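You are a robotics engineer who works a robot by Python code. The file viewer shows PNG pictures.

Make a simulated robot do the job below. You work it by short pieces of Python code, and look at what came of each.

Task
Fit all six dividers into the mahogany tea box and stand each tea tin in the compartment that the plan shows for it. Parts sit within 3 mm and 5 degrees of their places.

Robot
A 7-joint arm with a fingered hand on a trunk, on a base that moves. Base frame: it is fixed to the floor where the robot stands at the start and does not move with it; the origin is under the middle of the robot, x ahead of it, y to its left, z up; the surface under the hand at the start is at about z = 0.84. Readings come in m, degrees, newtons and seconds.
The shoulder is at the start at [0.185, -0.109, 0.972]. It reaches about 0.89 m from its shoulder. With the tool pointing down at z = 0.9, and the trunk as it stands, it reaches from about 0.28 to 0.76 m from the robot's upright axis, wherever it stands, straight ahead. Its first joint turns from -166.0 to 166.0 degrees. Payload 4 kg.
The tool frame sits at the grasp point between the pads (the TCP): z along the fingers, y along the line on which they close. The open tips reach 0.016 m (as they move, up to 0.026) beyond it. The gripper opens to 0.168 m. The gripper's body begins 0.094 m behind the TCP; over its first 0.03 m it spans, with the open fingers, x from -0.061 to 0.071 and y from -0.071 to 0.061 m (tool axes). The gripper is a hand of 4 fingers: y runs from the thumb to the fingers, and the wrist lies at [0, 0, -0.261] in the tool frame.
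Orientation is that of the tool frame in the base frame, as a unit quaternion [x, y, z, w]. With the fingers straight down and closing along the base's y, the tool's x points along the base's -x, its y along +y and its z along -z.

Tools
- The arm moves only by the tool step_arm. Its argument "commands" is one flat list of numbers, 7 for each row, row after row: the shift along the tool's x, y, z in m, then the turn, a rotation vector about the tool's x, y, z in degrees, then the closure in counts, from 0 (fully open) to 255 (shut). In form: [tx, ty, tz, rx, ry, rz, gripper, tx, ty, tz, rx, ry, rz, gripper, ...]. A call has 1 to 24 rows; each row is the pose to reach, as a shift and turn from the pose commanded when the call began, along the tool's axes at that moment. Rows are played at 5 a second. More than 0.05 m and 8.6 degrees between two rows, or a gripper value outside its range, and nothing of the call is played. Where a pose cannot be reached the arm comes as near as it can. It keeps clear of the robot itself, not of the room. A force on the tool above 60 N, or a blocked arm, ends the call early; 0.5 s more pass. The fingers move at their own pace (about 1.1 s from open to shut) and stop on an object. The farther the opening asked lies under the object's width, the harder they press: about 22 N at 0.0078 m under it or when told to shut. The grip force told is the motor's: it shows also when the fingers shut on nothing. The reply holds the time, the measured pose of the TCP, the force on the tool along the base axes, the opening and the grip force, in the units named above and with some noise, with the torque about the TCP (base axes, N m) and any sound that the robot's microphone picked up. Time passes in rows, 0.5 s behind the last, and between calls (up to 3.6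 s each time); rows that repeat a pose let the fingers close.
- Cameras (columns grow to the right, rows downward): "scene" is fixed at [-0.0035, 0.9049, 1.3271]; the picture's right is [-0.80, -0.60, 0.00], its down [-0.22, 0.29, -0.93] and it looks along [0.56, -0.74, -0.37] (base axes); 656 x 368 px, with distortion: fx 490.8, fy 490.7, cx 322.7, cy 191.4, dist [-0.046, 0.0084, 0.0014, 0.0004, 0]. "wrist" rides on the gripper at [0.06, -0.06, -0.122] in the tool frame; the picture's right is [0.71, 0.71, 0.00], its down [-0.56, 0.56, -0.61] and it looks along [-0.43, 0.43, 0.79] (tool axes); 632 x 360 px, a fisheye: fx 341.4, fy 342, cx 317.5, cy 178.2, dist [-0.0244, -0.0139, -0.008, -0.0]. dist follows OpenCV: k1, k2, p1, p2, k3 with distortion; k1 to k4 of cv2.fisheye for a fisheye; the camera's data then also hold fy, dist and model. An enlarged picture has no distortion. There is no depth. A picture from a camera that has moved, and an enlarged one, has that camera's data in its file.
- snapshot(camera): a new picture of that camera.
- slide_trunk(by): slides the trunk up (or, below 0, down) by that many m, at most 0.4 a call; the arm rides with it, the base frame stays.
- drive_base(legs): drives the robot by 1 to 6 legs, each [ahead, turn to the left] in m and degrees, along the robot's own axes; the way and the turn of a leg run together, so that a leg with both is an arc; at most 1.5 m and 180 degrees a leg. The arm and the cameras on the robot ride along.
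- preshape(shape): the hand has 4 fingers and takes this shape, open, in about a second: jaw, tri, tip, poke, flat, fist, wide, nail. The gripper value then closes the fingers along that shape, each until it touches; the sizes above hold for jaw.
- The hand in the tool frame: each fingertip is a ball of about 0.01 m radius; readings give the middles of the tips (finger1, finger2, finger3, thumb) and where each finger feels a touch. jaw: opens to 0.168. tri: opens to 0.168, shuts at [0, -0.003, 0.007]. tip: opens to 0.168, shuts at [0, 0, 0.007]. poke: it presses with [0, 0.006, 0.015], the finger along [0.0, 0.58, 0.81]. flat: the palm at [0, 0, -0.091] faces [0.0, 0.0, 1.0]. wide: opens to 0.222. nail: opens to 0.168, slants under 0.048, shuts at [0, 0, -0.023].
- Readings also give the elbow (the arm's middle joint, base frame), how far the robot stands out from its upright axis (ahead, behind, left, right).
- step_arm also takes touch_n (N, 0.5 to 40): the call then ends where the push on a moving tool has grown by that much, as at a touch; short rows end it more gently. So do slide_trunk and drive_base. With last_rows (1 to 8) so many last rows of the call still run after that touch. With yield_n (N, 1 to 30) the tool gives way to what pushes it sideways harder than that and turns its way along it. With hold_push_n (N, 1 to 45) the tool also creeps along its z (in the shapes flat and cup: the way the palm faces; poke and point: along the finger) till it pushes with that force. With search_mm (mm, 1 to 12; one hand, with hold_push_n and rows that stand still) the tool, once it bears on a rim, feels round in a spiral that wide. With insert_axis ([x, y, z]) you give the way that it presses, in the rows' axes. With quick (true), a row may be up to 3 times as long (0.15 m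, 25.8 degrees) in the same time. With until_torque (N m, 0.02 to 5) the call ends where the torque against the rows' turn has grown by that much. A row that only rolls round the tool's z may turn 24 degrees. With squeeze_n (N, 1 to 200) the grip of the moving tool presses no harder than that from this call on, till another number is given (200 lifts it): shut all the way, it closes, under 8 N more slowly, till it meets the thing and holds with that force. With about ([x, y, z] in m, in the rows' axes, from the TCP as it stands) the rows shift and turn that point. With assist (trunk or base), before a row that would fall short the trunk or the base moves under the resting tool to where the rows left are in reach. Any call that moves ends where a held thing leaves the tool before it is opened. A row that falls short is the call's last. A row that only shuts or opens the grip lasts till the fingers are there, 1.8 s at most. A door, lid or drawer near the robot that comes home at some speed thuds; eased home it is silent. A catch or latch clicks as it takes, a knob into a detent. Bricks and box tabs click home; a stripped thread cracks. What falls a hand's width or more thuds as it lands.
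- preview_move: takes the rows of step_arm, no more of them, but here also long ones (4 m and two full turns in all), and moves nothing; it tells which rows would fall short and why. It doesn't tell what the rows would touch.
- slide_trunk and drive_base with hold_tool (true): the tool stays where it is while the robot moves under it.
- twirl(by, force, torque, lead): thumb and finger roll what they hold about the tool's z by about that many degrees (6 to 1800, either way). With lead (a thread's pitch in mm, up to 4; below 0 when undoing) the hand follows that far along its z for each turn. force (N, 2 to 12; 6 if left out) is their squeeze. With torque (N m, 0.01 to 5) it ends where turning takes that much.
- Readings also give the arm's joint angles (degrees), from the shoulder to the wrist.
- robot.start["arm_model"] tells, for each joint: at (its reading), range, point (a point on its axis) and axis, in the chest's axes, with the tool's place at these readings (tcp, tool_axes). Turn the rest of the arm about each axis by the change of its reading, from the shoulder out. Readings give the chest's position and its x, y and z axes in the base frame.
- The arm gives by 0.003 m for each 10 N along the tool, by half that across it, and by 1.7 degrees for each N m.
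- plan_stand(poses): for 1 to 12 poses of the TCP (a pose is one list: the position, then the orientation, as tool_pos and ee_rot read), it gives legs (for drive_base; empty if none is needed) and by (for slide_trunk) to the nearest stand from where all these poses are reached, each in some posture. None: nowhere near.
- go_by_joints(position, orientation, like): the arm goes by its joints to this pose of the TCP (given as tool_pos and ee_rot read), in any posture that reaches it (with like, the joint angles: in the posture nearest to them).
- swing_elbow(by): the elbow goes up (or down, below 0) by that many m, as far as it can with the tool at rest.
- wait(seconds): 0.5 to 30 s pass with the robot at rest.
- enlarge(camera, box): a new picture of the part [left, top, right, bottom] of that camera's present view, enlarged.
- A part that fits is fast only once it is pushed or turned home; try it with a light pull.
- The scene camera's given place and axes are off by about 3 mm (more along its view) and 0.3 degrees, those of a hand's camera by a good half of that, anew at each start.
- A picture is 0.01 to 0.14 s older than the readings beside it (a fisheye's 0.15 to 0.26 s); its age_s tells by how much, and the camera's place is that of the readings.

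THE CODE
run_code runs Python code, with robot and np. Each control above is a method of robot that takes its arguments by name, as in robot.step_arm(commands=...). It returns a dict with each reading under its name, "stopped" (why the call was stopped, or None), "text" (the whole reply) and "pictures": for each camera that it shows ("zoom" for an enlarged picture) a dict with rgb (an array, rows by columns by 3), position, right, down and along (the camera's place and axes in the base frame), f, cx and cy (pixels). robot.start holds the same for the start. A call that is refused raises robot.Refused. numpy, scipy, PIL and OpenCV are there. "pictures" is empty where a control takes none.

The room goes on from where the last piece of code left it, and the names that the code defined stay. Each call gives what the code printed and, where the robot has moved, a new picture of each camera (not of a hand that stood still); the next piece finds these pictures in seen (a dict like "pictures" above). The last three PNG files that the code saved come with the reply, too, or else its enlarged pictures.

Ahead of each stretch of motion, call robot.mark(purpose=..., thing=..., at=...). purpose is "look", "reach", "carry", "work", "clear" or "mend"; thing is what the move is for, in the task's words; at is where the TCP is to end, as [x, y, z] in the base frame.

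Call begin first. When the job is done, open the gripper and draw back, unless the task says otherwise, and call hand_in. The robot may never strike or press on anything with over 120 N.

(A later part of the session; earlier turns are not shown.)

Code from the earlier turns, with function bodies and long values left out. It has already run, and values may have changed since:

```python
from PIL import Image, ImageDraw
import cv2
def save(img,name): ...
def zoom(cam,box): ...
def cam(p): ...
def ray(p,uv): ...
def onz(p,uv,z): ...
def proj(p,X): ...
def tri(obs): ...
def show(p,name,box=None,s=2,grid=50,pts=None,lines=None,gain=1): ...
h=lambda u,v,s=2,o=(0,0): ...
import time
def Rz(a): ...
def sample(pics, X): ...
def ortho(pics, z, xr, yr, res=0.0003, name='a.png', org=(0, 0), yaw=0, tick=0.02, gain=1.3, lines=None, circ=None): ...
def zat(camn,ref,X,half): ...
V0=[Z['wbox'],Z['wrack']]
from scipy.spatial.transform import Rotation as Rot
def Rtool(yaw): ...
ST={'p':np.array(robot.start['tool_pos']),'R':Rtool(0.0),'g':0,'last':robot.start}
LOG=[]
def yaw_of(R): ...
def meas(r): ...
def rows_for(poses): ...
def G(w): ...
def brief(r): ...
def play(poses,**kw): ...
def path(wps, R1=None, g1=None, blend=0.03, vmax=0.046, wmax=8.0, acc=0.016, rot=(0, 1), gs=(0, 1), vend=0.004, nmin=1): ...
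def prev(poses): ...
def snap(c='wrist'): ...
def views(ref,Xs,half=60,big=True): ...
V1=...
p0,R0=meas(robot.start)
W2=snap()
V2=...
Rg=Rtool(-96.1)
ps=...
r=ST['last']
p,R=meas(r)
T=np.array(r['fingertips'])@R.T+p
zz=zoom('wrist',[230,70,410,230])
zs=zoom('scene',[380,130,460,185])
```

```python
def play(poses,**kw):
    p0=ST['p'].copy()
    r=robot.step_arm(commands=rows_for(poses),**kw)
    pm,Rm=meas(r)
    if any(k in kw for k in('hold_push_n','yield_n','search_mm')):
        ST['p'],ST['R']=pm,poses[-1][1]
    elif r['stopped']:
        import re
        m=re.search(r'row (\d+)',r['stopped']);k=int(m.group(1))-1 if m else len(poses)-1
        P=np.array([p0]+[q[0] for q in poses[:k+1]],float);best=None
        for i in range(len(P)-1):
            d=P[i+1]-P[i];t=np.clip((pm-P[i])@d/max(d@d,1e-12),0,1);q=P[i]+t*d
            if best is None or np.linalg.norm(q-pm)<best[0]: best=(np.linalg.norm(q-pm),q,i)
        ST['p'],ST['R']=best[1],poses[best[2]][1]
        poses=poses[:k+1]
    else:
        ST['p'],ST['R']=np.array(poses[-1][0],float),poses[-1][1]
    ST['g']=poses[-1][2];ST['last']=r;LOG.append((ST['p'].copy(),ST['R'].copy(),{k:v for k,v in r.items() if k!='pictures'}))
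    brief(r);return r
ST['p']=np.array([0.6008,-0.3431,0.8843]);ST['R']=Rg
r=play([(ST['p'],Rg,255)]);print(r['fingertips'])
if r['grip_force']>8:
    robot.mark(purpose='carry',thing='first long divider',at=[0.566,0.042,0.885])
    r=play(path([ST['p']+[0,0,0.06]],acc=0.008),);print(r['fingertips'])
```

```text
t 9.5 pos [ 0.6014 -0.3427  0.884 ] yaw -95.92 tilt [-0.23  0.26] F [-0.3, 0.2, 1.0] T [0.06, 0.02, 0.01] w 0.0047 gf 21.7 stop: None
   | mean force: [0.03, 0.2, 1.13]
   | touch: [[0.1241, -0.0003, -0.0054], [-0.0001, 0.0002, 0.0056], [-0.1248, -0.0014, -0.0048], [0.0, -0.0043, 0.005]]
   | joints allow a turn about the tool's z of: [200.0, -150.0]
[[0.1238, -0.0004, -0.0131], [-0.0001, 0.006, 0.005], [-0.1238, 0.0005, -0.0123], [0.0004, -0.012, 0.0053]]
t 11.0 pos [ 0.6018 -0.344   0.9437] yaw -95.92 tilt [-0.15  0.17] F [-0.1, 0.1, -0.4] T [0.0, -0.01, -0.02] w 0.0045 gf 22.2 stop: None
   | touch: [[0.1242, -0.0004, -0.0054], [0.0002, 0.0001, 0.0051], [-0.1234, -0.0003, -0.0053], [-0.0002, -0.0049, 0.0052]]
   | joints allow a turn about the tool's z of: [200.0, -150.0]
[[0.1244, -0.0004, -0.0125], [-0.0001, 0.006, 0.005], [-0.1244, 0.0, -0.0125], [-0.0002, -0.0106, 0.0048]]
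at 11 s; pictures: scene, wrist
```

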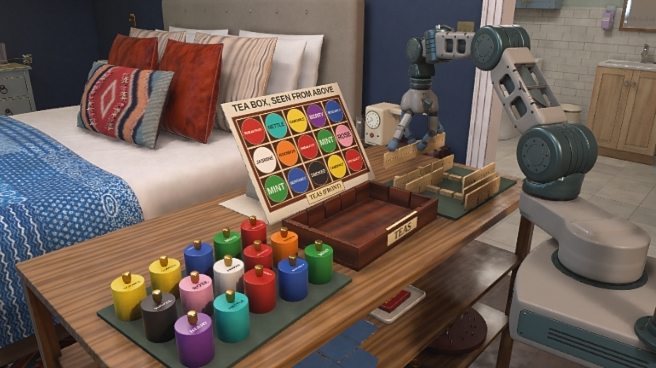

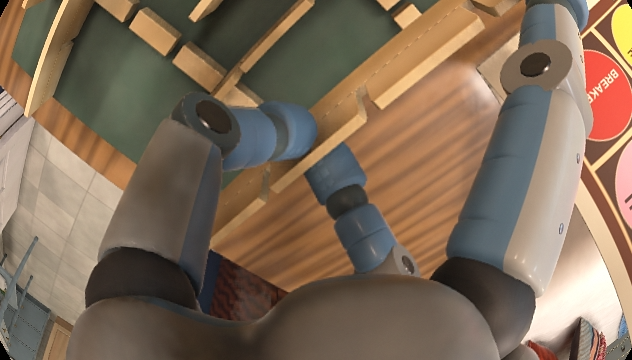

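```python
W4=snap();V4=views(W4,[(0.605,-0.28,0.948),(0.6,-0.31,0.948),(0.595,-0.36,0.948),(0.585,-0.45,0.93),(0.55,-0.36,0.884),(0.54,-0.42,0.884),(0.43,-0.42,0.884)],80)
r=play(path([(0.5665,0.0,0.946),(0.5665,0.042,0.933)],Rtool(-92.6),blend=0.04,rot=(0,0.9)));print(r['fingertips'])
W5=snap()
V5=views(W5,[(0.565,0.11,0.92),(0.565,0.07,0.92),(0.56,0.02,0.92),(0.557,-0.05,0.92),(0.557,-0.11,0.895),(0.5,-0.11,0.886),(0.63,0.0,0.886),(0.63,0.07,0.886),(0.63,0.14,0.886),(0.62,-0.09,0.886),(0.43,-0.1,0.886)],70)
ortho(V5,0.885,(-0.12,0.12),(-0.18,0.18),res=0.00025,org=(0.5336,0.0435),yaw=-2.73)
```

```text
t 13.8 pos [0.5662 0.042  0.9338] yaw -92.35 tilt [-0.01 -0.32] F [-0.6, -0.1, 0.1] T [-0.03, 0.0, -0.07] w 0.0045 gf 21.9 stop: None
   | touch: [[0.1226, 0.0, -0.0051], [0.0001, 0.0002, 0.0048], [-0.1232, 0.0001, -0.0045], [0.0003, -0.005, 0.0048]]
   | joints allow a turn about the tool's z of: [170.0, -190.0]
[[0.1231, -0.0004, -0.0115], [-0.0001, 0.006, 0.005], [-0.1244, 0.0, -0.0125], [-0.0002, -0.0106, 0.0048]]
at 14 s; pictures: scene, wrist, a.png
```

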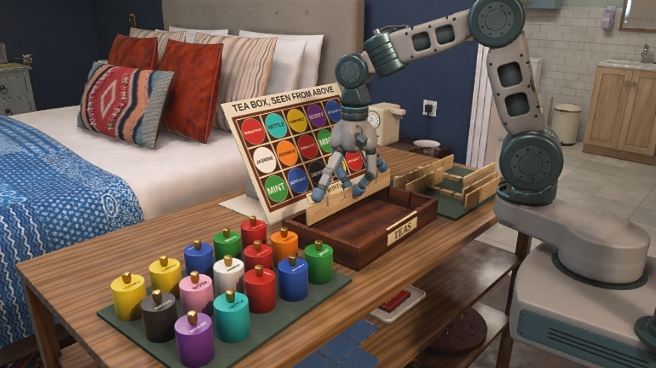

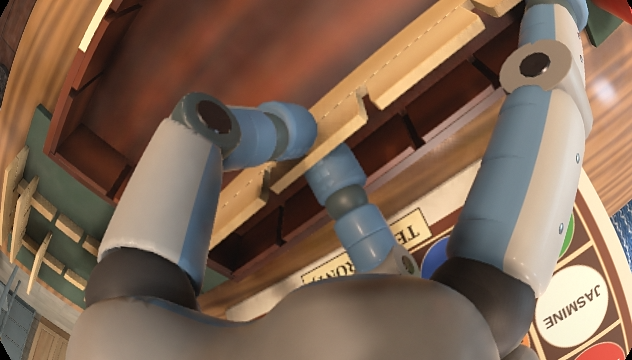

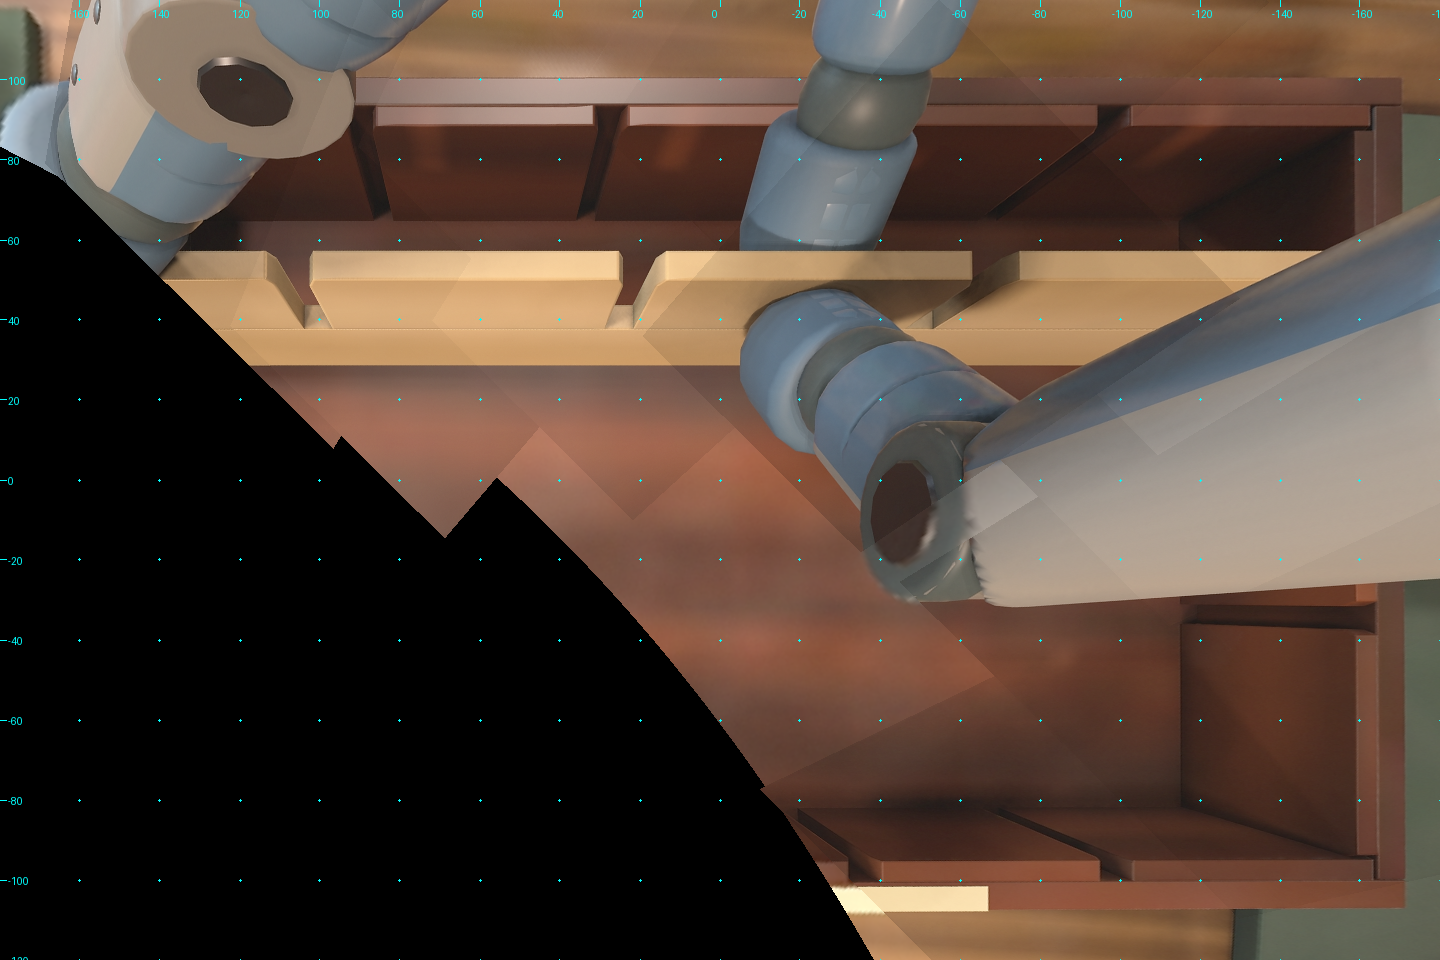

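```python
from scipy.optimize import least_squares
from scipy.ndimage import gaussian_filter1d
def plane(pics,O,ex,ey,ur,vr,res=0.00015,name='a.png',tick=0.01,gain=1.2):
    us=np.arange(ur[0],ur[1],res);vs=np.arange(vr[1],vr[0],-res)
    P=np.array(O)+us[None,:,None]*np.array(ex)+vs[:,None,None]*np.array(ey)
    a=sample(pics,P);im=Image.fromarray(np.clip(255*(a/255.)**(1/gain),0,255).astype(np.uint8));d=ImageDraw.Draw(im)
    U=np.arange(np.ceil(ur[0]/tick),ur[1]/tick)*tick;Vv=np.arange(np.ceil(vr[0]/tick),vr[1]/tick)*tick
    for u in U:
        x=(u-ur[0])/res;d.text((x-8,2),'%.0f'%(u*1e3),fill=(0,255,255))
        for v in Vv:
            y=(vr[1]-v)/res;d.point([(x,y),(x+1,y),(x-1,y),(x,y+1),(x,y-1)],fill=(0,255,255))
    for v in Vv: d.text((2,(vr[1]-v)/res-5),'%.0f'%(v*1e3),fill=(0,255,255))
    if name: im.save(name)
    return im
# the long divider as it stood in the rack: face toward the camera
Rk=Rz(-6.23);O=np.array([0.5965,-0.3405,0.887])
i1=ortho(V2,0.887,(-0.015,0.015),(-0.11,0.11),res=0.00016,org=O[:2],yaw=-6.23,name=None,tick=0.01)
i2=plane(V2,O-Rk[:,0]*0.0023,-Rk[:,1],[0,0,1],(-0.11,0.11),(-0.05,0.012),res=0.00016,name=None)
Rb=Rz(-2.73);O2=np.array([0.5620,0.043,0.937])
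i3=ortho(V5,0.937,(-0.015,0.015),(-0.11,0.11),res=0.00016,org=O2[:2],yaw=-2.73,name=None,tick=0.01)
i4=plane(V5,O2-Rb[:,0]*0.0023,-Rb[:,1],[0,0,1],(-0.11,0.11),(-0.05,0.012),res=0.00016,name=None)
def stack(ims,name):
    W=max(i.width for i in ims);im=Image.new('RGB',(W,sum(i.height+4 for i in ims)));y=0
    for i in ims: im.paste(i,(0,y));y+=i.height+4
    im.save(name)
stack([i1,i2,i3,i4],'a.png')
```

```text
at 14 s; pictures: a.png
```

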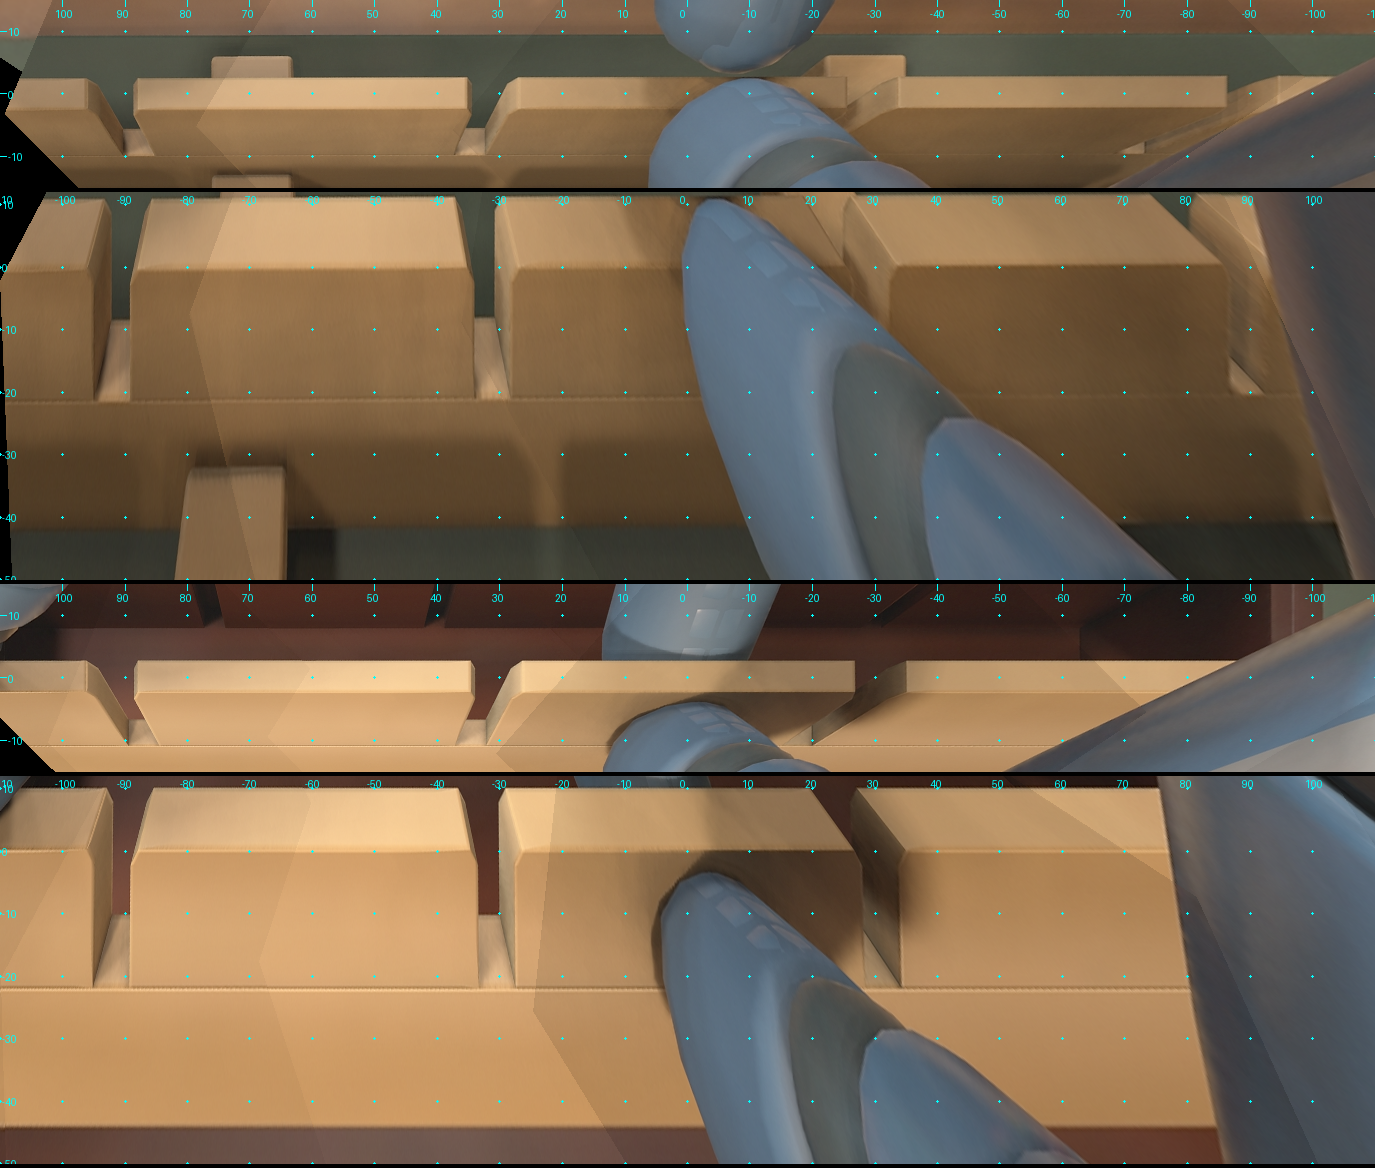

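```python
MASK=np.zeros((760,1032),np.uint8)
for poly in ([(85,290),(100,235),(163,118),(175,98),(198,92),(225,104),(270,100),(295,100),(315,120),(317,145),(305,158),(270,162),(222,172),(213,215),(207,275),(198,320)],
 [(306,165),(315,150),(345,143),(366,172),(370,205),(392,235),(420,255),(425,280),(355,280),(335,225),(320,205),(307,185)],
 [(530,-60),(520,0),(518,45),(500,65),(502,92),(465,175),(447,255),(432,280),(535,340),(552,280),(578,180),(585,120),(585,50),(592,0),(592,-60)],
 [(40,500),(65,360),(85,310),(150,298),(250,322),(290,290),(380,273),(440,282),(490,330),(560,360),(600,500)]):
    cv2.fillPoly(MASK,[np.array(poly)+200],1)
MASK=cv2.dilate(MASK,np.ones((9,9),np.uint8))
def masked(ref,X,M):
    if M is None: return np.zeros(len(X),bool)
    uv=np.clip(np.round(proj(ref,X)).astype(int)+200,0,[1031,759]);return M[uv[:,1],uv[:,0]]>0
DIM=dict(p=0.061,t=0.005,w=0.0059,m=0.0082,H=0.043,sd=0.0215,ao=0.101,bo=0.162,wall=0.007,lin=0.005,dl=0.0005,D=0.044,gw=0.0059,gm=0.0082)
ex,ey,ez=np.eye(3)
def cut(A,B,n,L=0.014):
    A=np.array(A,float);B=np.array(B,float);k=max(1,int(round(np.linalg.norm(B-A)/L)));P=np.linspace(A,B,k+1)
    return [(P[i],P[i+1],n) for i in range(k)]
def cutn(A,B,n,k):
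    P=np.linspace(np.array(A,float),np.array(B,float),k+1);return [(P[i],P[i+1],n) for i in range(k)]
def long_edges(d):
    p,t,w,m,H,sd=[d[k] for k in('p','t','w','m','H','sd')];E=[]
    for i in range(-2,3):
        a,b=i*p-p/2+0.006,i*p+p/2-0.006
        for x,z,n in((t/2,0,ex),(-t/2,0,ex),(-t/2,-H,ez)): E+=cutn((x,a,z),(x,b,z),n,4)
    for c in(-1.5*p,-.5*p,.5*p,1.5*p):
        for s in(-1,1):
            E+=cutn((-t/2+.0007,c+s*m/2,0),(t/2-.0007,c+s*m/2,0),ey,1)
            E+=cutn((-t/2,c+s*w/2,-.004),(-t/2,c+s*w/2,-sd+.001),ey,2)
        E+=cutn((-t/2,c-w/2+.001,-sd),(-t/2,c+w/2-.001,-sd),ez,1)
    return E
def box_edges(d):
    p,ao,bo,wall,lin,dl,D,gw,gm=[d[k] for k in('p','ao','bo','wall','lin','dl','D','gw','gm')];E=[]
    for (u,v,hu,hv,n) in((ex,ey,ao,bo,5),(ey,ex,bo,ao,3)):
        for s in(-1,1):
            E+=cutn(s*hu*u-(hv-.004)*v,s*hu*u+(hv-.004)*v,u,n*4)
            f=s*(hu-wall-lin)*u
            for i in range(n):
                c=(i-(n-1)/2)*p;a,b=(c-p/2+.006)*v,(c+p/2-.006)*v
                E+=cutn(f+a-dl*ez,f+b-dl*ez,u,3)
                E+=cutn(f+a-D*ez,f+b-D*ez,u,3)
            for i in range(n-1):
                c=(i-(n-2)/2)*p
                for q in(-1,1):
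                    E+=cutn(f+s*.0008*u+(c+q*gm/2)*v-dl*ez,f+s*(lin-.0008)*u+(c+q*gm/2)*v-dl*ez,v,1)
                    E+=cutn(f+(c+q*gw/2)*v-.006*ez,f+(c+q*gw/2)*v-(D-.003)*ez,v,2)
    return E
def box_vis(c,X,d):
    # c, X in the box frame: a point under the rim is seen only through the opening
    t=(-d['dl']-X[:,2])/(c[2]-X[:,2]);Q=X+(c-X)*t[:,None]
    a,b=d['ao']-d['wall']-d['lin'],d['bo']-d['wall']-d['lin']
    return (X[:,2]>-0.003)|((abs(Q[:,0])<a-0.0008)&(abs(Q[:,1])<b-0.0008))
def pose_of(v): return np.array(v[:3]),Rz(v[3])@Rot.from_rotvec([v[4],v[5],0] if len(v)>4 else [0,0,0],degrees=True).as_matrix()
def div_occ(c,X,v,half,H=0.043):
    o,R=pose_of(v);c=R.T@(c-o);X=(X-o)@R;hit=np.zeros(len(X),bool)
    for x in(-.004,0,.004):
        t=(x-c[0])/(X[:,0]-c[0]);Q=c+(X-c)*t[:,None]
        hit|=(t>0)&(t<1)&(abs(Q[:,1])<half+.002)&(Q[:,2]<.003)&(Q[:,2]>-H-.003)
    return hit
def detect(V,E,v,rng,M=None,vis=None,occ=(),thr=2.0):
    o,R=pose_of(v);c=cam(V[0])[0];N=41;offs=np.linspace(-rng,rng,N);ts=np.linspace(0,1,12)
    A=np.array([e[0] for e in E]);B=np.array([e[1] for e in E]);n=np.array([e[2] for e in E])
    ok=np.ones(len(E),bool)
    for P in(A,B,(A+B)/2):
        Pw=P@R.T+o;ok&=~masked(V[0],Pw,M)
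        if vis: ok&=vis(R.T@(c-o),P)
        for oc in occ: ok&=~oc(c,Pw)
    mid=(A+B)/2@R.T+o;dv=mid-c;dist=np.linalg.norm(dv,axis=1);dv/=dist[:,None]
    tw=(B-A)@R.T;nw=np.cross(dv,tw);sn=np.linalg.norm(nw,axis=1)/np.linalg.norm(tw,axis=1);nw/=np.linalg.norm(nw,axis=1)[:,None];ok&=sn>0.2
    out=[]
    idx=np.where(ok)[0]
    # each piece is read from one picture, the sharpest that holds it whole
    todo=set(idx)
    for p in sorted(V,key=lambda q:-q['f']):
        if not todo: break
        I=np.array(sorted(todo))
        P=(A[I]@R.T+o)[:,None,None,:]+ts[None,:,None,None]*tw[I][:,None,None,:]+offs[None,None,:,None]*nw[I][:,None,None,:]
        S=sample([p],P);inside=(S.sum(-1)>0).all((1,2))
        for j in np.where(inside)[0]:
            i=I[j];todo.discard(i);s=np.sqrt(S[j])*16
            sig=max(0.7*dist[i]/p['f']/(offs[1]-offs[0]),0.8)
            g=gaussian_filter1d(s,sig,axis=1,order=1)*sig*2.5
            gm=np.linalg.norm(g.mean(0),axis=-1);k=np.argmax(gm*(1-0.5*(offs/rng)**2))
            while 0<k<N-1 and gm[k+1]>gm[k]:k+=1
            while 0<k<N-1 and gm[k-1]>gm[k]:k-=1
            if k<2 or k>N-3 or gm[k]<thr: continue
            g1,g2=np.linalg.norm(g[:6].mean(0)[k]),np.linalg.norm(g[6:].mean(0)[k])
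            if min(g1,g2)<0.4*max(g1,g2): continue
            dk=.5*(gm[k-1]-gm[k+1])/(gm[k-1]-2*gm[k]+gm[k+1])
            X=mid[i]+nw[i]*(offs[k]+dk*(offs[1]-offs[0]));out.append((i,X,min(1,p['f']/dist[i]/4000)))
    return c,out
def resid(E,v,c,det):
    o,R=pose_of(v);I=[d[0] for d in det];X=np.array([d[1] for d in det]);w=np.array([d[2] for d in det])
    A=np.array([E[i][0] for i in I])@R.T+o;B=np.array([E[i][1] for i in I])@R.T+o
    n=np.cross(X-c,B-A);n/=np.linalg.norm(n,axis=1)[:,None]
    return ((A-c)*n).sum(1)*1000*w
def fit(V,model,v0,free=(),M=None,vis=None,occ=(),rngs=(0.002,0.0012,0.0008),dim=None,verbose=True,prior=None):
    d=dict(dim or DIM);v=np.array(v0,float);nv=len(v)
    sc=np.r_[[1e-3]*3,[1]*(nv-3),[1e-3]*len(free)]
    for rng in rngs:
        c,det=detect(V,model(d),v,rng,M,(lambda c,X:vis(c,X,d)) if vis else None,occ)
        def f(x):
            x=x*sc;dd=dict(d);dd.update(zip(free,x[nv:]));r=resid(model(dd) if free else E0,x[:nv],c,det)
            if prior is not None: r=np.r_[r,(x[:nv]-np.array(v0))/sc[:nv]*np.array(prior)]
            return r
        E0=model(d)
        s=least_squares(f,np.r_[v,[d[k] for k in free]]/sc,loss='cauchy',f_scale=rng*150)
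        x=s.x*sc;v=x[:nv];d.update(zip(free,x[nv:]))
    r=f(s.x)
    if verbose:
        try: sd=np.sqrt(np.diag(np.linalg.inv(s.jac.T@s.jac)))*0.1
        except: sd=np.zeros(nv)
        print('fit',v,'n',len(det),'inl',(abs(r)<0.2).sum(),'mad %.3f'%np.median(abs(r)),'sd',sd[:nv].round(2),{k:round(d[k]*1e3,2) for k in free})
    return v,d
dv,dd=fit(V5,long_edges,[0.5622,0.043,0.937,-2.73,0,0],free=('t','w','m','H','sd'),M=MASK)
for V in(V1,V2): fit(V,long_edges,[0.5967,-0.340,0.887,-6.23,0,0],free=('t','w','m','H','sd'))
bv,bd=fit(V5,box_edges,[0.5292,0.0412,0.890,-2.73,0,0],free=('ao','bo','wall','dl','D','gw','gm'),M=MASK,vis=box_vis,occ=[lambda c,X:div_occ(c,X,dv,0.156)],rngs=(0.003,0.002,0.0012,0.0008))
b0,bd0=fit(V0,box_edges,[0.5323,0.0417,0.889,-2.73,0,0],free=('ao','bo','wall','dl','D','gw','gm'),vis=box_vis,rngs=(0.003,0.002,0.0012,0.0008))
```

```text
fit [ 0.5619  0.0434  0.9378 -2.7533 -0.0414  0.4615] n 41 inl 39 mad 0.014 sd [0.08 0.06 0.16 0.06 0.13 0.41] {'t': np.float64(5.17), 'w': np.float64(5.92), 'm': np.float64(7.82), 'H': np.float64(42.58), 'sd': np.float64(21.76)}
fit [ 0.5973 -0.3417  0.8859 -6.2453 -0.19   -0.9372] n 57 inl 55 mad 0.031 sd [0.06 0.06 0.19 0.03 0.11 0.44] {'t': np.float64(5.02), 'w': np.float64(6.31), 'm': np.float64(8.09), 'H': np.float64(43.94), 'sd': np.float64(44.01)}
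fit [ 0.597  -0.3399  0.8864 -6.1     0.0181 -0.5758] n 50 inl 46 mad 0.016 sd [0.06 0.06 0.13 0.04 0.09 0.34] {'t': np.float64(5.02), 'w': np.float64(6.37), 'm': np.float64(8.11), 'H': np.float64(42.93), 'sd': np.float64(21.74)}
fit [ 0.5294  0.0414  0.8905 -2.6214  0.1     0.0763] n 90 inl 82 mad 0.029 sd [0.08 0.08 0.21 0.03 0.06 0.04] {'ao': np.float64(100.77), 'bo': np.float64(161.52), 'wall': np.float64(6.83), 'dl': np.float64(-0.12), 'D': np.float64(41.72), 'gw': np.float64(5.73), 'gm': np.float64(8.14)}
fit [ 0.5325  0.0417  0.89   -2.6627  0.0353  0.0449] n 175 inl 163 mad 0.051 sd [0.05 0.07 0.19 0.02 0.04 0.03] {'ao': np.float64(100.73), 'bo': np.float64(161.71), 'wall': np.float64(6.75), 'dl': np.float64(-0.0), 'D': np.float64(41.88), 'gw': np.float64(5.74), 'gm': np.float64(8.23)}
at 14 s; pictures: none, as the robot has not moved
```

```python
DIM.update(t=0.005,w=0.006,m=0.0081,H=0.0422,sd=0.0217,ao=0.10075,bo=0.1616,wall=0.0068,dl=0.0,D=0.0418,gw=0.00575,gm=0.0082)
def campose(p):
    c,R=cam(p);return c,R.T
def carry_pose(v,pa,pb):
    # the pose v of a held thing seen in picture pa, as it lies in picture pb
    o,R=pose_of(v);ca,Ra=campose(pa);cb,Rb=campose(pb);D=Rb@Ra.T;o=cb+D@(o-ca);R=D@R
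    y=yaw_of(R);rv=Rot.from_matrix(Rz(y).T@R).as_rotvec(degrees=True);return np.r_[o,y,rv[:2]]
def box_pts(b,L):
    o,R=pose_of(b);return [o+R@np.array(q) for q in L]
def measure_long(dv0,b0,side):
    W=snap();o,R=pose_of(dv0)
    X=[o+R@np.array([0,y,-.015]) for y in(.085,.04,-.02,-.07)]+box_pts(b0,[(.095,.09,-.01),(.095,.03,-.01),(.095,-.08,-.01),(.08,-.15,-.01),(-.04,-.155,-.01),(-.095,-.12,-.01),(-.095,-.05,-.01)])
    V=views(W,X,70)
    d,_=fit(V,long_edges,dv0,M=MASK);b,_=fit(V,box_edges,b0,M=MASK,vis=box_vis,occ=[lambda c,X:div_occ(c,X,d,0.156)])
    rel(d,b,(side*0.0305,0),0)
    return V,d,b
def rel(d,b,tgt,dyaw):
    o,R=pose_of(d);ob,Rb=pose_of(b)
    top=Rb.T@(o-ob)-[*tgt,0];bot=Rb.T@(o-R[:,2]*DIM['H']-ob)-[*tgt,0]
    rv=Rot.from_matrix((Rb@Rz(dyaw)).T@R).as_rotvec(degrees=True)
    print('in box frame, mm: top',(top*1e3).round(2),'bottom',(bot*1e3).round(2),'pitch,roll,yaw',rv.round(2))
    return top,bot,rv
dv,_=fit(V5,long_edges,dv,M=MASK);bv,_=fit(V5,box_edges,bv,M=MASK,vis=box_vis,occ=[lambda c,X:div_occ(c,X,dv,0.156)])
top,bot,rv=rel(dv,bv,(0.0305,0),0)
c=-Rz(bv[3])@np.r_[bot[:2],0]
r=play(path([ST['p']+c+[0,0,-0.002]],Rz(-rv[2])@ST['R'],nmin=2))
V6,dv,bv=measure_long(carry_pose(dv,W5,snap()),bv,1)
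```

```text
fit [ 0.5618  0.0435  0.9379 -2.777  -0.1586  0.747 ] n 41 inl 39 mad 0.049 sd [0.07 0.08 0.14 0.08 0.19 0.09] {}
fit [ 0.5293  0.0414  0.8906 -2.6024  0.1513  0.046 ] n 91 inl 82 mad 0.027 sd [0.07 0.06 0.08 0.02 0.04 0.03] {}
in box frame, mm: top [ 1.84  3.73 47.39] bottom [1.32 3.5  5.19] pitch,roll,yaw [-0.31  0.7  -0.18]
t 14.5 pos [0.5643 0.0391 0.9313] yaw -92.43 tilt [-0.01 -0.32] F [-0.1, -0.5, -0.6] T [-0.04, 0.01, 0.0] w 0.0044 gf 21.9 stop: None
   | touch: [[0.1225, -0.0003, -0.0047], [0.0005, 0.0002, 0.0053], [-0.1239, -0.0003, -0.0055], [0.0004, -0.005, 0.0046]]
   | joints allow a turn about the tool's z of: [170.0, -190.0]
fit [ 0.561   0.0397  0.9342 -2.7809 -0.1479  0.697 ] n 41 inl 39 mad 0.047 sd [0.07 0.08 0.13 0.07 0.17 0.09] {}
fit [ 0.5293  0.0402  0.8883 -2.5242  0.0603 -0.023 ] n 96 inl 80 mad 0.036 sd [0.05 0.04 0.06 0.02 0.03 0.04] {}
in box frame, mm: top [ 1.2   0.88 45.9 ] bottom [0.67 0.73 3.71] pitch,roll,yaw [-0.21  0.72 -0.26]
at 15 s; pictures: scene, wrist, 099_zoom.png, 100_zoom.png, 101_zoom.png
```

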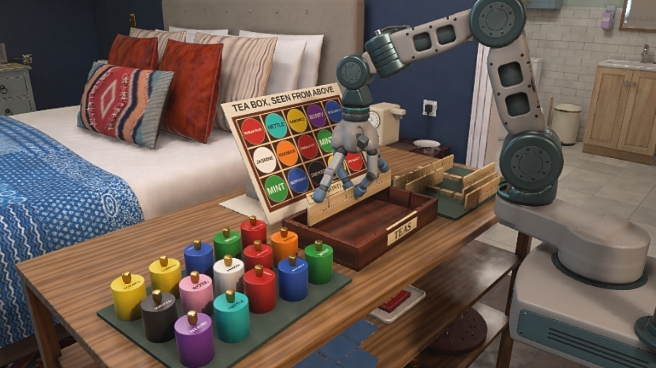

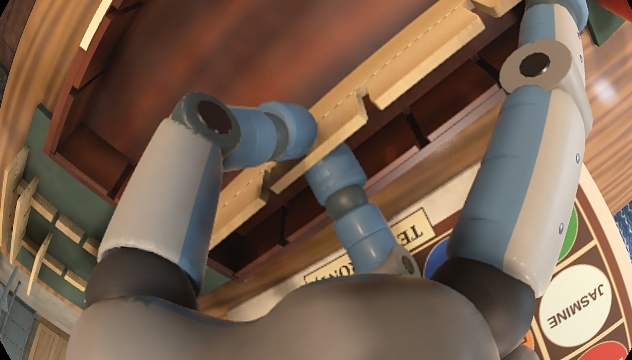

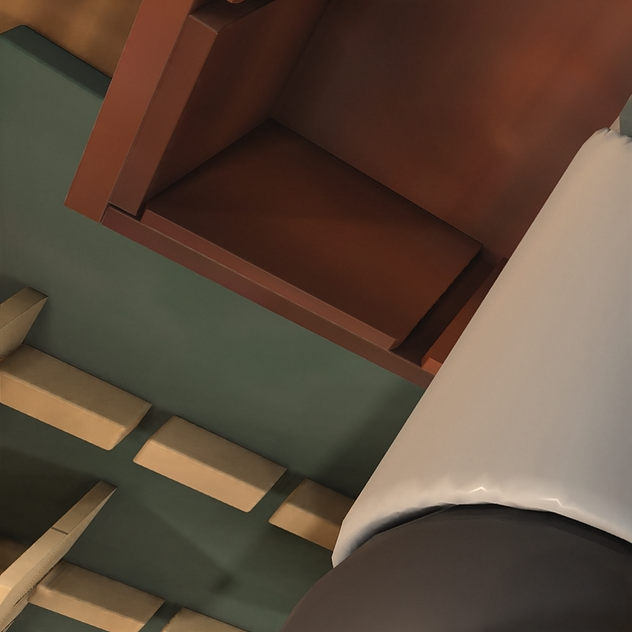

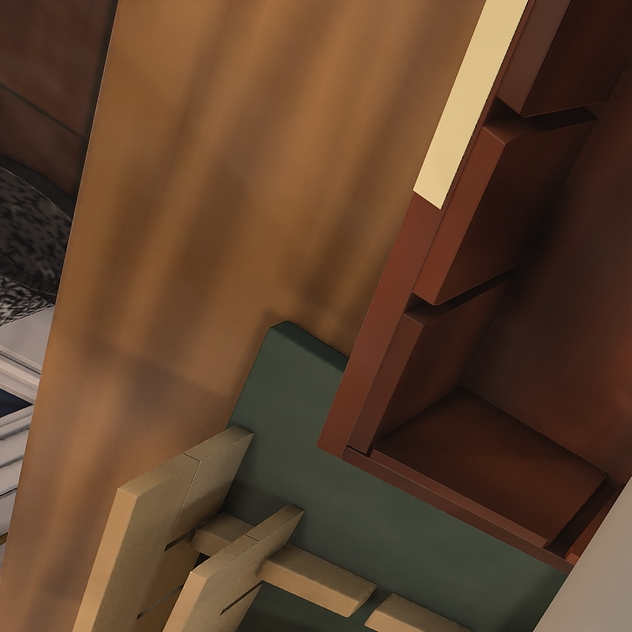

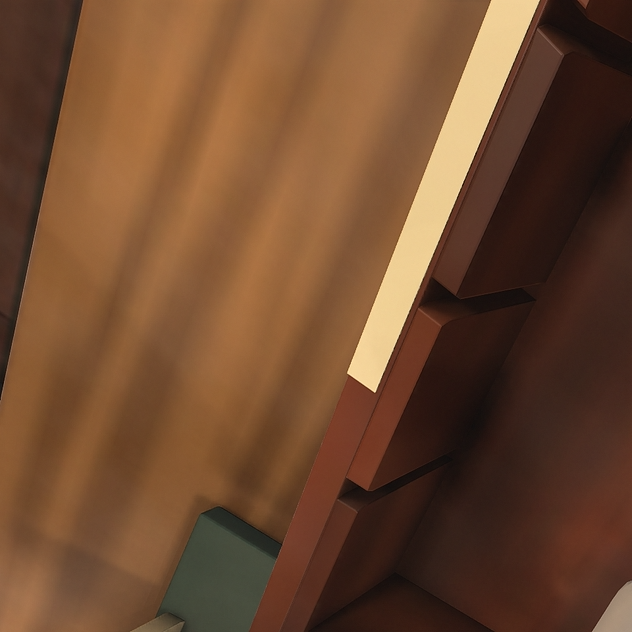

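```python
R1=Rz(0.2)@ST['R'];p1=ST['p']+[-0.0004,-0.0002,0]
ps=[(p1-[0,0,d],R1,255) for d in [0.002,0.005,0.008]+list(np.arange(0.013,0.044,0.005))+[0.0455,0.0475]]
r=play(ps,touch_n=5);print(ST['p'],p1[2]-ST['p'][2])
V7,dv,bv=measure_long(carry_pose(dv,V6[0],snap()),bv,1)
zs=zoom('scene',[285,160,445,250]);show(zs,'a.png',s=1.5,grid=0,gain=1.3)
```

```text
t 17.6 pos [0.5641 0.0391 0.8883] yaw -92.35 tilt [ 0.16 -0.33] F [0.5, 0.0, 2.4] T [0.05, 0.01, 0.01] w 0.0036 gf 21.9 stop: stopped in row 12: the force on the tool changed by as much as was asked; the commanded pose now lies on the row's line, as far along as the tool got
   | touch: [[0.1224, -0.0002, -0.0054], [0.0002, 0.0, 0.0055], [-0.1244, 0.0002, -0.0052], [0.0001, -0.0049, 0.0043]]
   | joints allow a turn about the tool's z of: [170.0, -190.0]
   | stopped in row 12: the force on the tool changed by as much as was asked; the commanded pose now lies on the row's line, as far along as the tool got
[0.5646 0.0384 0.8883] 0.04270000000000007
fit [ 0.5601  0.0404  0.89   -2.7177 -0.0472  0.4125] n 42 inl 39 mad 0.047 sd [0.07 0.08 0.13 0.07 0.16 0.09] {}
fit [ 0.5291  0.0413  0.89   -2.535   0.142  -0.1002] n 79 inl 70 mad 0.038 sd [0.08 0.04 0.06 0.03 0.03 0.06] {}
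in box frame, mm: top [ 0.45  0.41 -0.01] bottom [  0.07   0.27 -42.21] pitch,roll,yaw [-0.19  0.51 -0.18]
at 18 s; pictures: scene, wrist, a.png
```

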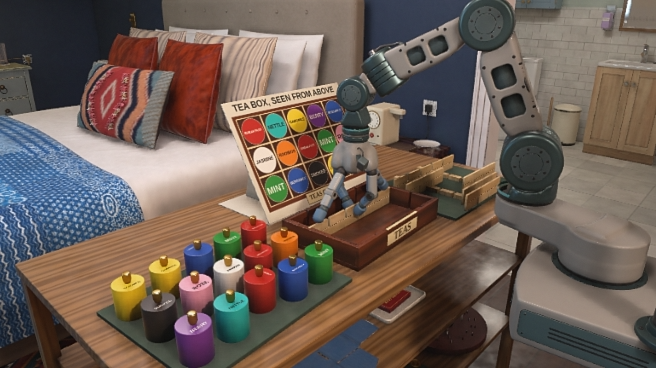

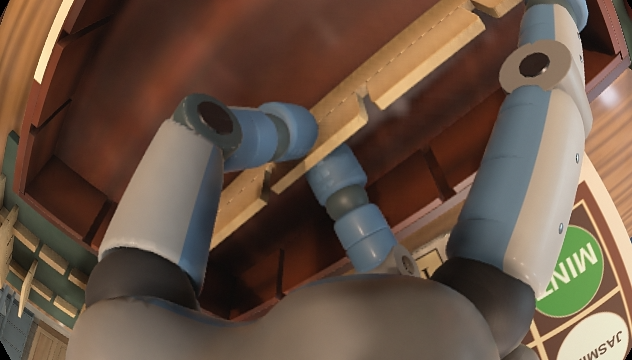

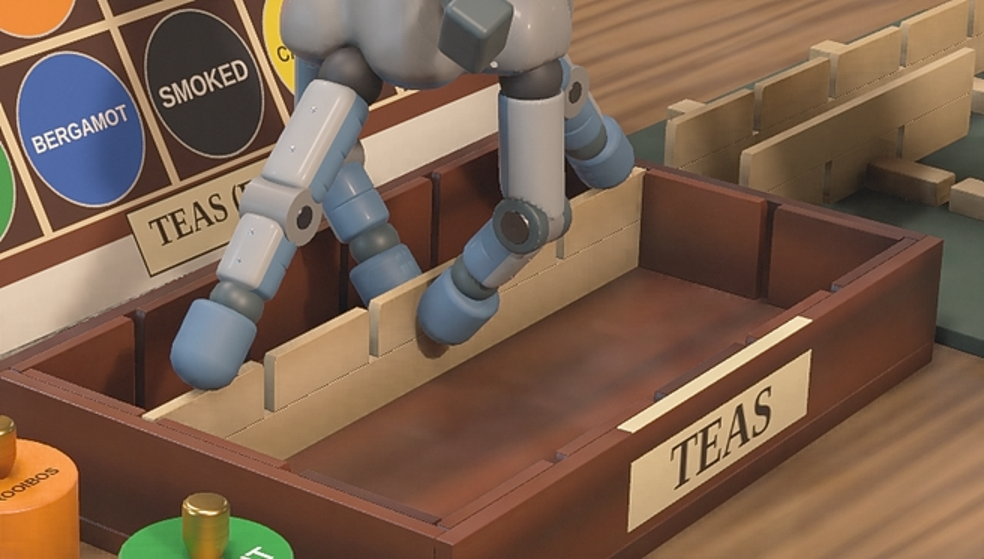

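```python
BIAS=np.array([-0.0017,-0.0018,0.002])
CT=np.array([[0.7071,0.7071,0],[-0.5573,0.5573,-0.6155],[-0.4352,0.4352,0.7882]]) # camera axes in the tool frame
def fixp(p):
    if p.get('fixed'): return p
    c,R=cam(p);Rt=R.T@CT;p['position']=c-Rt@BIAS;p['fixed']=True;return p
def snap(c='wrist'):
    p=robot.snapshot(camera=c)['pictures'][c];return fixp(p) if c=='wrist' else p
def zoom(c,box):
    p=robot.enlarge(camera=c,box=box)['pictures']['zoom'];return fixp(p) if c=='wrist' else p
for V in(V0,V1,V2,V4,V5,V6,V7):
    for p in V: fixp(p)
bv=bv+[0.0018,0.0016,0.002,0,0,0]
L2=[fit(V,long_edges,[0.5575,-0.3245,0.888,-6.2,0,0],rngs=(0.004,0.002,0.001),prior=[0,0,0.3,0,1,.3],M=MASK)[0] for V in(V1,V2)]
t=np.mean(L2,0)
assert abs(L2[0]-L2[1])[:2].max()<0.004
robot.mark(purpose='clear',thing='first long divider',at=list(ST['p']+[0,0,0.035]))
p0=ST['p'].copy()
r=play([(p0,ST['R'],G(0.018))]);print(r['fingertips'])
robot.mark(purpose='reach',thing='second long divider',at=[t[0],t[1],0.884])
r=play(path([p0+[0,0,0.045],(t[0],t[1],0.935),(t[0],t[1],0.907)],Rtool(-90+t[3]),blend=0.025,rot=(.1,.9),vend=0.001));print(r['fingertips'])
W=snap();o,R=pose_of(t)
V8=views(W,[o+R@np.array([0,y,-.015]) for y in(.085,.04,-.02,-.07)]+[(0.52,-0.33,0.88),(0.42,-0.4,0.88),(0.39,-0.36,0.88)],70)
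d2,_=fit(V8,long_edges,t,M=MASK)
ortho(V8,0.888,(-0.19,0.08),(-0.19,0.12),res=0.0003,org=(0.53,-0.325),yaw=-6.25)
```

```text
fit [ 0.5584 -0.3334  0.8881 -6.2456 -0.0087 -0.3649] n 21 inl 20 mad 0.019 sd [0.05 0.12 0.36 0.07 0.1  0.08] {}
fit [ 0.559  -0.3237  0.8881 -6.1081  0.0016 -0.2063] n 17 inl 22 mad 0.017 sd [0.05 0.11 0.33 0.08 0.1  0.1 ] {}
Traceback (most recent call last):
  File "code23", line 16, in <module>
    assert abs(L2[0]-L2[1])[:2].max()<0.004
           ^^^^^^^^^^^^^^^^^^^^^^^^^^^^^^^^
AssertionError
at 18 s; pictures: none, as the robot has not moved
```

```python
t=L2[1].copy();t[3]=-6.2;t[1]=-0.3243
robot.mark(purpose='clear',thing='first long divider',at=list(ST['p']+[0,0,0.035]))
p0=ST['p'].copy()
r=play([(p0,ST['R'],G(0.018))]);print(r['fingertips'])
robot.mark(purpose='reach',thing='second long divider',at=[t[0],t[1],0.884])
r=play(path([p0+[0,0,0.045],(t[0],t[1],0.935),(t[0],t[1],0.907)],Rtool(-90+t[3]),blend=0.025,rot=(.1,.9),vend=0.001));print(r['fingertips'])
W=snap();o,R=pose_of(t)
V8=views(W,[o+R@np.array([0,y,-.015]) for y in(.085,.04,-.02,-.07)]+[(0.52,-0.33,0.88),(0.42,-0.4,0.88),(0.39,-0.36,0.88)],70)
d2,_=fit(V8,long_edges,t,M=MASK)
ortho(V8,0.888,(-0.19,0.08),(-0.19,0.12),res=0.0003,org=(0.53,-0.325),yaw=-6.25)
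```

```text
t 18.9 pos [0.564  0.039  0.8882] yaw -92.43 tilt [-0.01 -0.32] F [-0.5, -0.5, 0.6] T [-0.14, 0.04, -0.01] w 0.0171 gf 0.1 stop: None
   | mean force: [-0.14, -0.17, 1.54]
   | touch: [-, -, [-0.1247, -0.0003, -0.0059], -]
   | joints allow a turn about the tool's z of: [170.0, -190.0]
[[0.126, -0.0002, -0.0148], [-0.0004, 0.0177, 0.0067], [-0.1244, 0.0, -0.0125], [-0.0005, -0.0172, 0.0069]]
t 21.7 pos [ 0.5603 -0.3231  0.9075] yaw -95.84 tilt [ 0.08 -0.09] F [-0.6, 0.2, -0.2] T [-0.03, 0.04, -0.01] w 0.0171 gf 0.1 stop: None
   | joints allow a turn about the tool's z of: [200.0, -150.0]
[[0.1238, 0.0002, -0.0133], [-0.0004, 0.0177, 0.0067], [-0.1241, -0.0008, -0.0113], [-0.0005, -0.0172, 0.0069]]
fit [ 0.5527 -0.321   0.9004 -7.3309 -4.4479 -6.2643] n 28 inl 16 mad 0.136 sd [0.09 0.12 0.24 0.1  0.28 0.11] {}
at 22 s; pictures: scene, wrist, a.png
```

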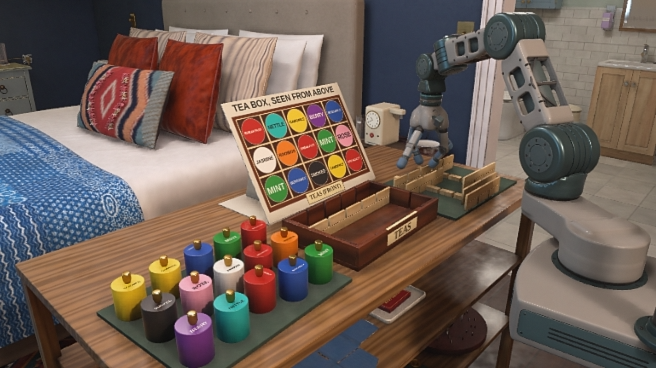

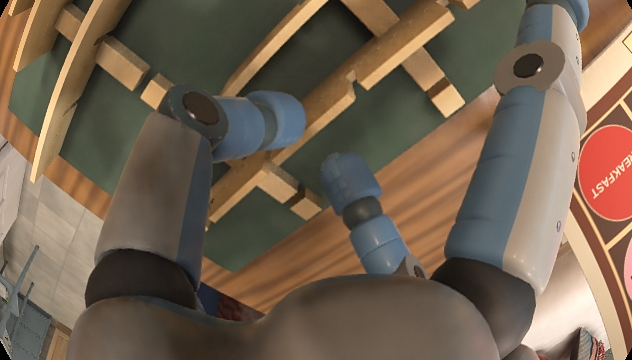

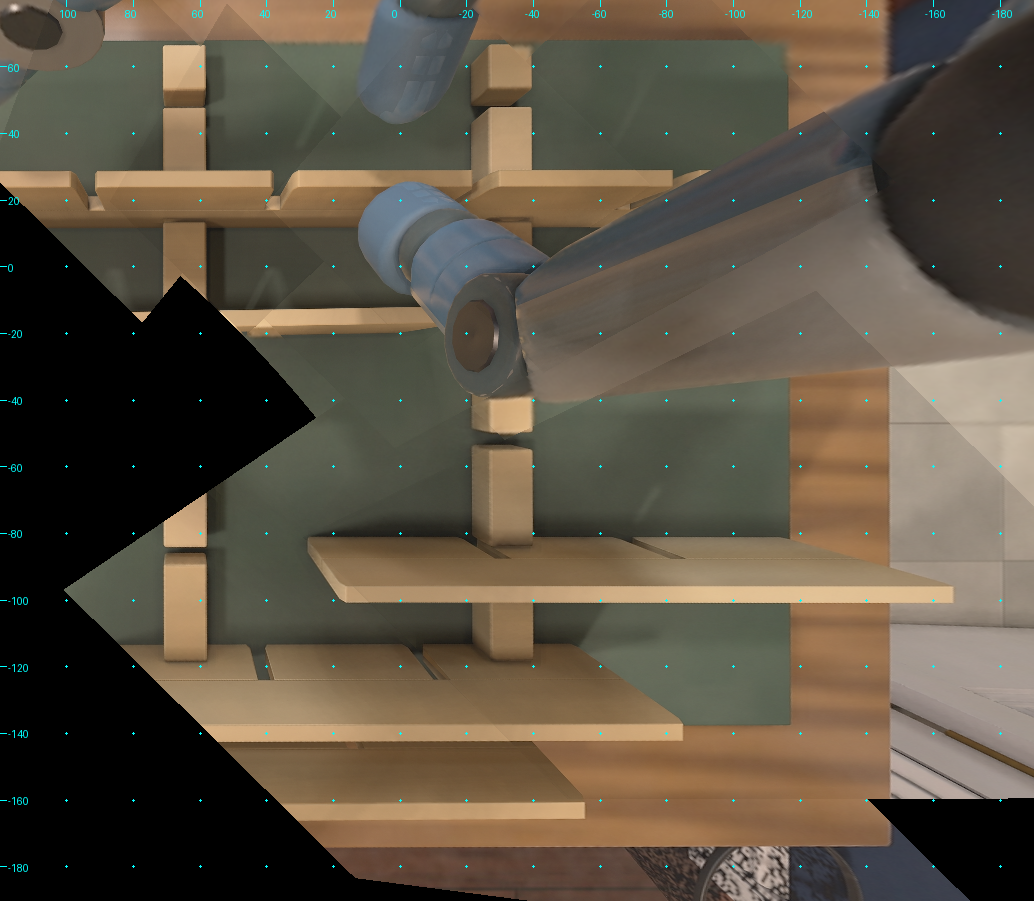

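```python
def score(V,E,v,M,vis=None,occ=()):
    c,det=detect(V,E,v,0.001,M,vis,occ)
    if len(det)<5: return 0
    return float(np.exp(-(resid(E,v,c,det)/0.15)**2).sum())
def mfit(V,model,v0,M=None,vis=None,occ=(),prior=None,dx=(-.003,0,.003),dy=(-.003,0,.003),dyaw=(0,),rngs=(0.002,0.001)):
    best=None;E=model(DIM);vv=(lambda c,X:vis(c,X,DIM)) if vis else None
    for a in dx:
      for b in dy:
        for w in dyaw:
            v=np.array(v0,float);v[:2]+=(Rz(v[3])@[a,b,0])[:2];v[3]+=w
            try: v,_=fit(V,model,v,M=M,vis=vis,occ=occ,prior=prior,rngs=rngs,verbose=False)
            except Exception as e: continue
            s=score(V,E,v,M,vv,occ)
            if best is None or s>best[0]: best=(s,v)
    return fit(V,model,best[1],M=M,vis=vis,occ=occ,rngs=(0.001,0.0008),prior=prior)[0]
t0=time.time()
d2=mfit(V8,long_edges,[0.5568,-0.3234,0.887,-6.2,0,0],M=MASK,prior=[0,0,0.1,0,.3,.1]);print(time.time()-t0)
c,Rc=cam(V8[0]);Rt=Rc.T@CT;print('tcp by camera',c-Rt@[0.0605,-0.0606,-0.1205]+Rt@BIAS,yaw_of(Rt),'cmd',ST['p'])
```

```text
fit [ 0.5575 -0.3242  0.8864 -6.1391 -0.0013 -0.0213] n 33 inl 37 mad 0.021 sd [0.07 0.07 0.17 0.06 0.15 0.08] {}
1.5159776210784912
tcp by camera [ 0.5593 -0.3246  0.9075] -95.93369148466465 cmd [ 0.559  -0.3243  0.907 ]
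at 22 s; pictures: none, as the robot has not moved
```

```python
def tcp_cam(p):
    c,Rc=cam(p);Rt=Rc.T@CT;return c-Rt@[0.0605,-0.0606,-0.1205]+Rt@BIAS,Rt
def tips(r): print('   tips',r['fingertips'])
Rg=Rtool(-96.4);xy=[0.5573,-0.3240]
r=play([(xy+[z],Rg,ST['g']) for z in(0.903,0.898,0.893,0.889,0.886,0.884,0.882)],touch_n=3);tips(r)
assert r['tool_pos'][2]<0.888
r=play([(ST['p'],Rg,255)]);tips(r)
assert r['grip_force']>10 and 0.002<r['grip_width']<0.008
ob,Rb=pose_of(bv);tg=ob+Rz(bv[3])@[-0.0305,0,0]
robot.mark(purpose='carry',thing='second long divider',at=[tg[0],tg[1],0.888])
p0=ST['p'].copy()
r=play(path([p0+[0,0,0.066],(tg[0],tg[1],0.949),(tg[0],tg[1],0.9355)],Rtool(-92.7),blend=[0.016,0.012],rot=(0.15,0.9),vend=0.0005,acc=0.012));tips(r)
W=snap();tp,Rt=tcp_cam(W)
def measure_long(dv0,b0,side):
    W=snap();o,R=pose_of(dv0)
    X=[o+R@np.array([0,y,-.015]) for y in(.085,.04,-.02,-.07)]+box_pts(b0,[(.095,.09,-.01),(.095,.03,-.01),(.095,-.08,-.01),(.08,-.15,-.01),(-.04,-.155,-.01),(-.095,-.12,-.01),(-.095,-.05,-.01)])
    V=views(W,X,70)
    d=mfit(V,long_edges,dv0,M=MASK);b=mfit(V,box_edges,b0,M=MASK,vis=box_vis,occ=[lambda c,X:div_occ(c,X,d,0.156)],dx=(-.002,0,.002),dy=(-.002,0,.002))
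    return V,d,b,rel(d,b,(side*0.0305,0),0)
V9,dv,bv,(top,bot,rv)=measure_long([tp[0],tp[1],tp[2]+0.005,yaw_of(Rt)+90,0,0],bv,-1)
ortho(V9,bv[2],(-0.12,0.12),(-0.18,0.18),res=0.0004,org=bv[:2],yaw=bv[3])
```

```text
t 23.8 pos [ 0.5575 -0.3234  0.8853] yaw -96.49 tilt [-0.01 -0.16] F [-0.1, 0.4, 1.5] T [0.08, -0.03, 0.05] w 0.0171 gf 0.0 stop: stopped in row 7: the force on the tool changed by as much as was asked; the commanded pose now lies on the row's line, as far along as the tool got
   | touch: [[0.1255, -0.0002, -0.005], -, [-0.1266, 0.0004, -0.0049], -]
   | joints allow a turn about the tool's z of: [210.0, -150.0]
   | stopped in row 7: the force on the tool changed by as much as was asked; the commanded pose now lies on the row's line, as far along as the tool got
   tips [[0.125, -0.0006, -0.0141], [-0.0004, 0.0177, 0.0067], [-0.1251, -0.0002, -0.0142], [-0.0005, -0.0172, 0.0069]]
t 24.9 pos [ 0.5577 -0.3233  0.8851] yaw -96.49 tilt [-0.09 -0.08] F [0.7, -0.1, 0.2] T [0.05, -0.01, 0.02] w 0.0013 gf 21.9 stop: None
   | mean force: [0.22, -0.27, 1.69]
   | touch: [[0.1252, -0.0002, -0.0056], [-0.0009, 0.0034, 0.007], [-0.1254, -0.0001, -0.0055], [0.0, -0.0022, 0.0064]]
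   | joints allow a turn about the tool's z of: [210.0, -150.0]
   tips [[0.125, -0.0006, -0.0141], [0.0005, 0.0086, 0.007], [-0.1243, 0.0008, -0.0128], [-0.0002, -0.0095, 0.0064]]
Traceback (most recent call last):
  File "code26", line 9, in <module>
    assert r['grip_force']>10 and 0.002<r['grip_width']<0.008
           ^^^^^^^^^^^^^^^^^^^^^^^^^^^^^^^^^^^^^^^^^^^^^^^^^^
AssertionError
at 25 s; pictures: scene, wrist
```

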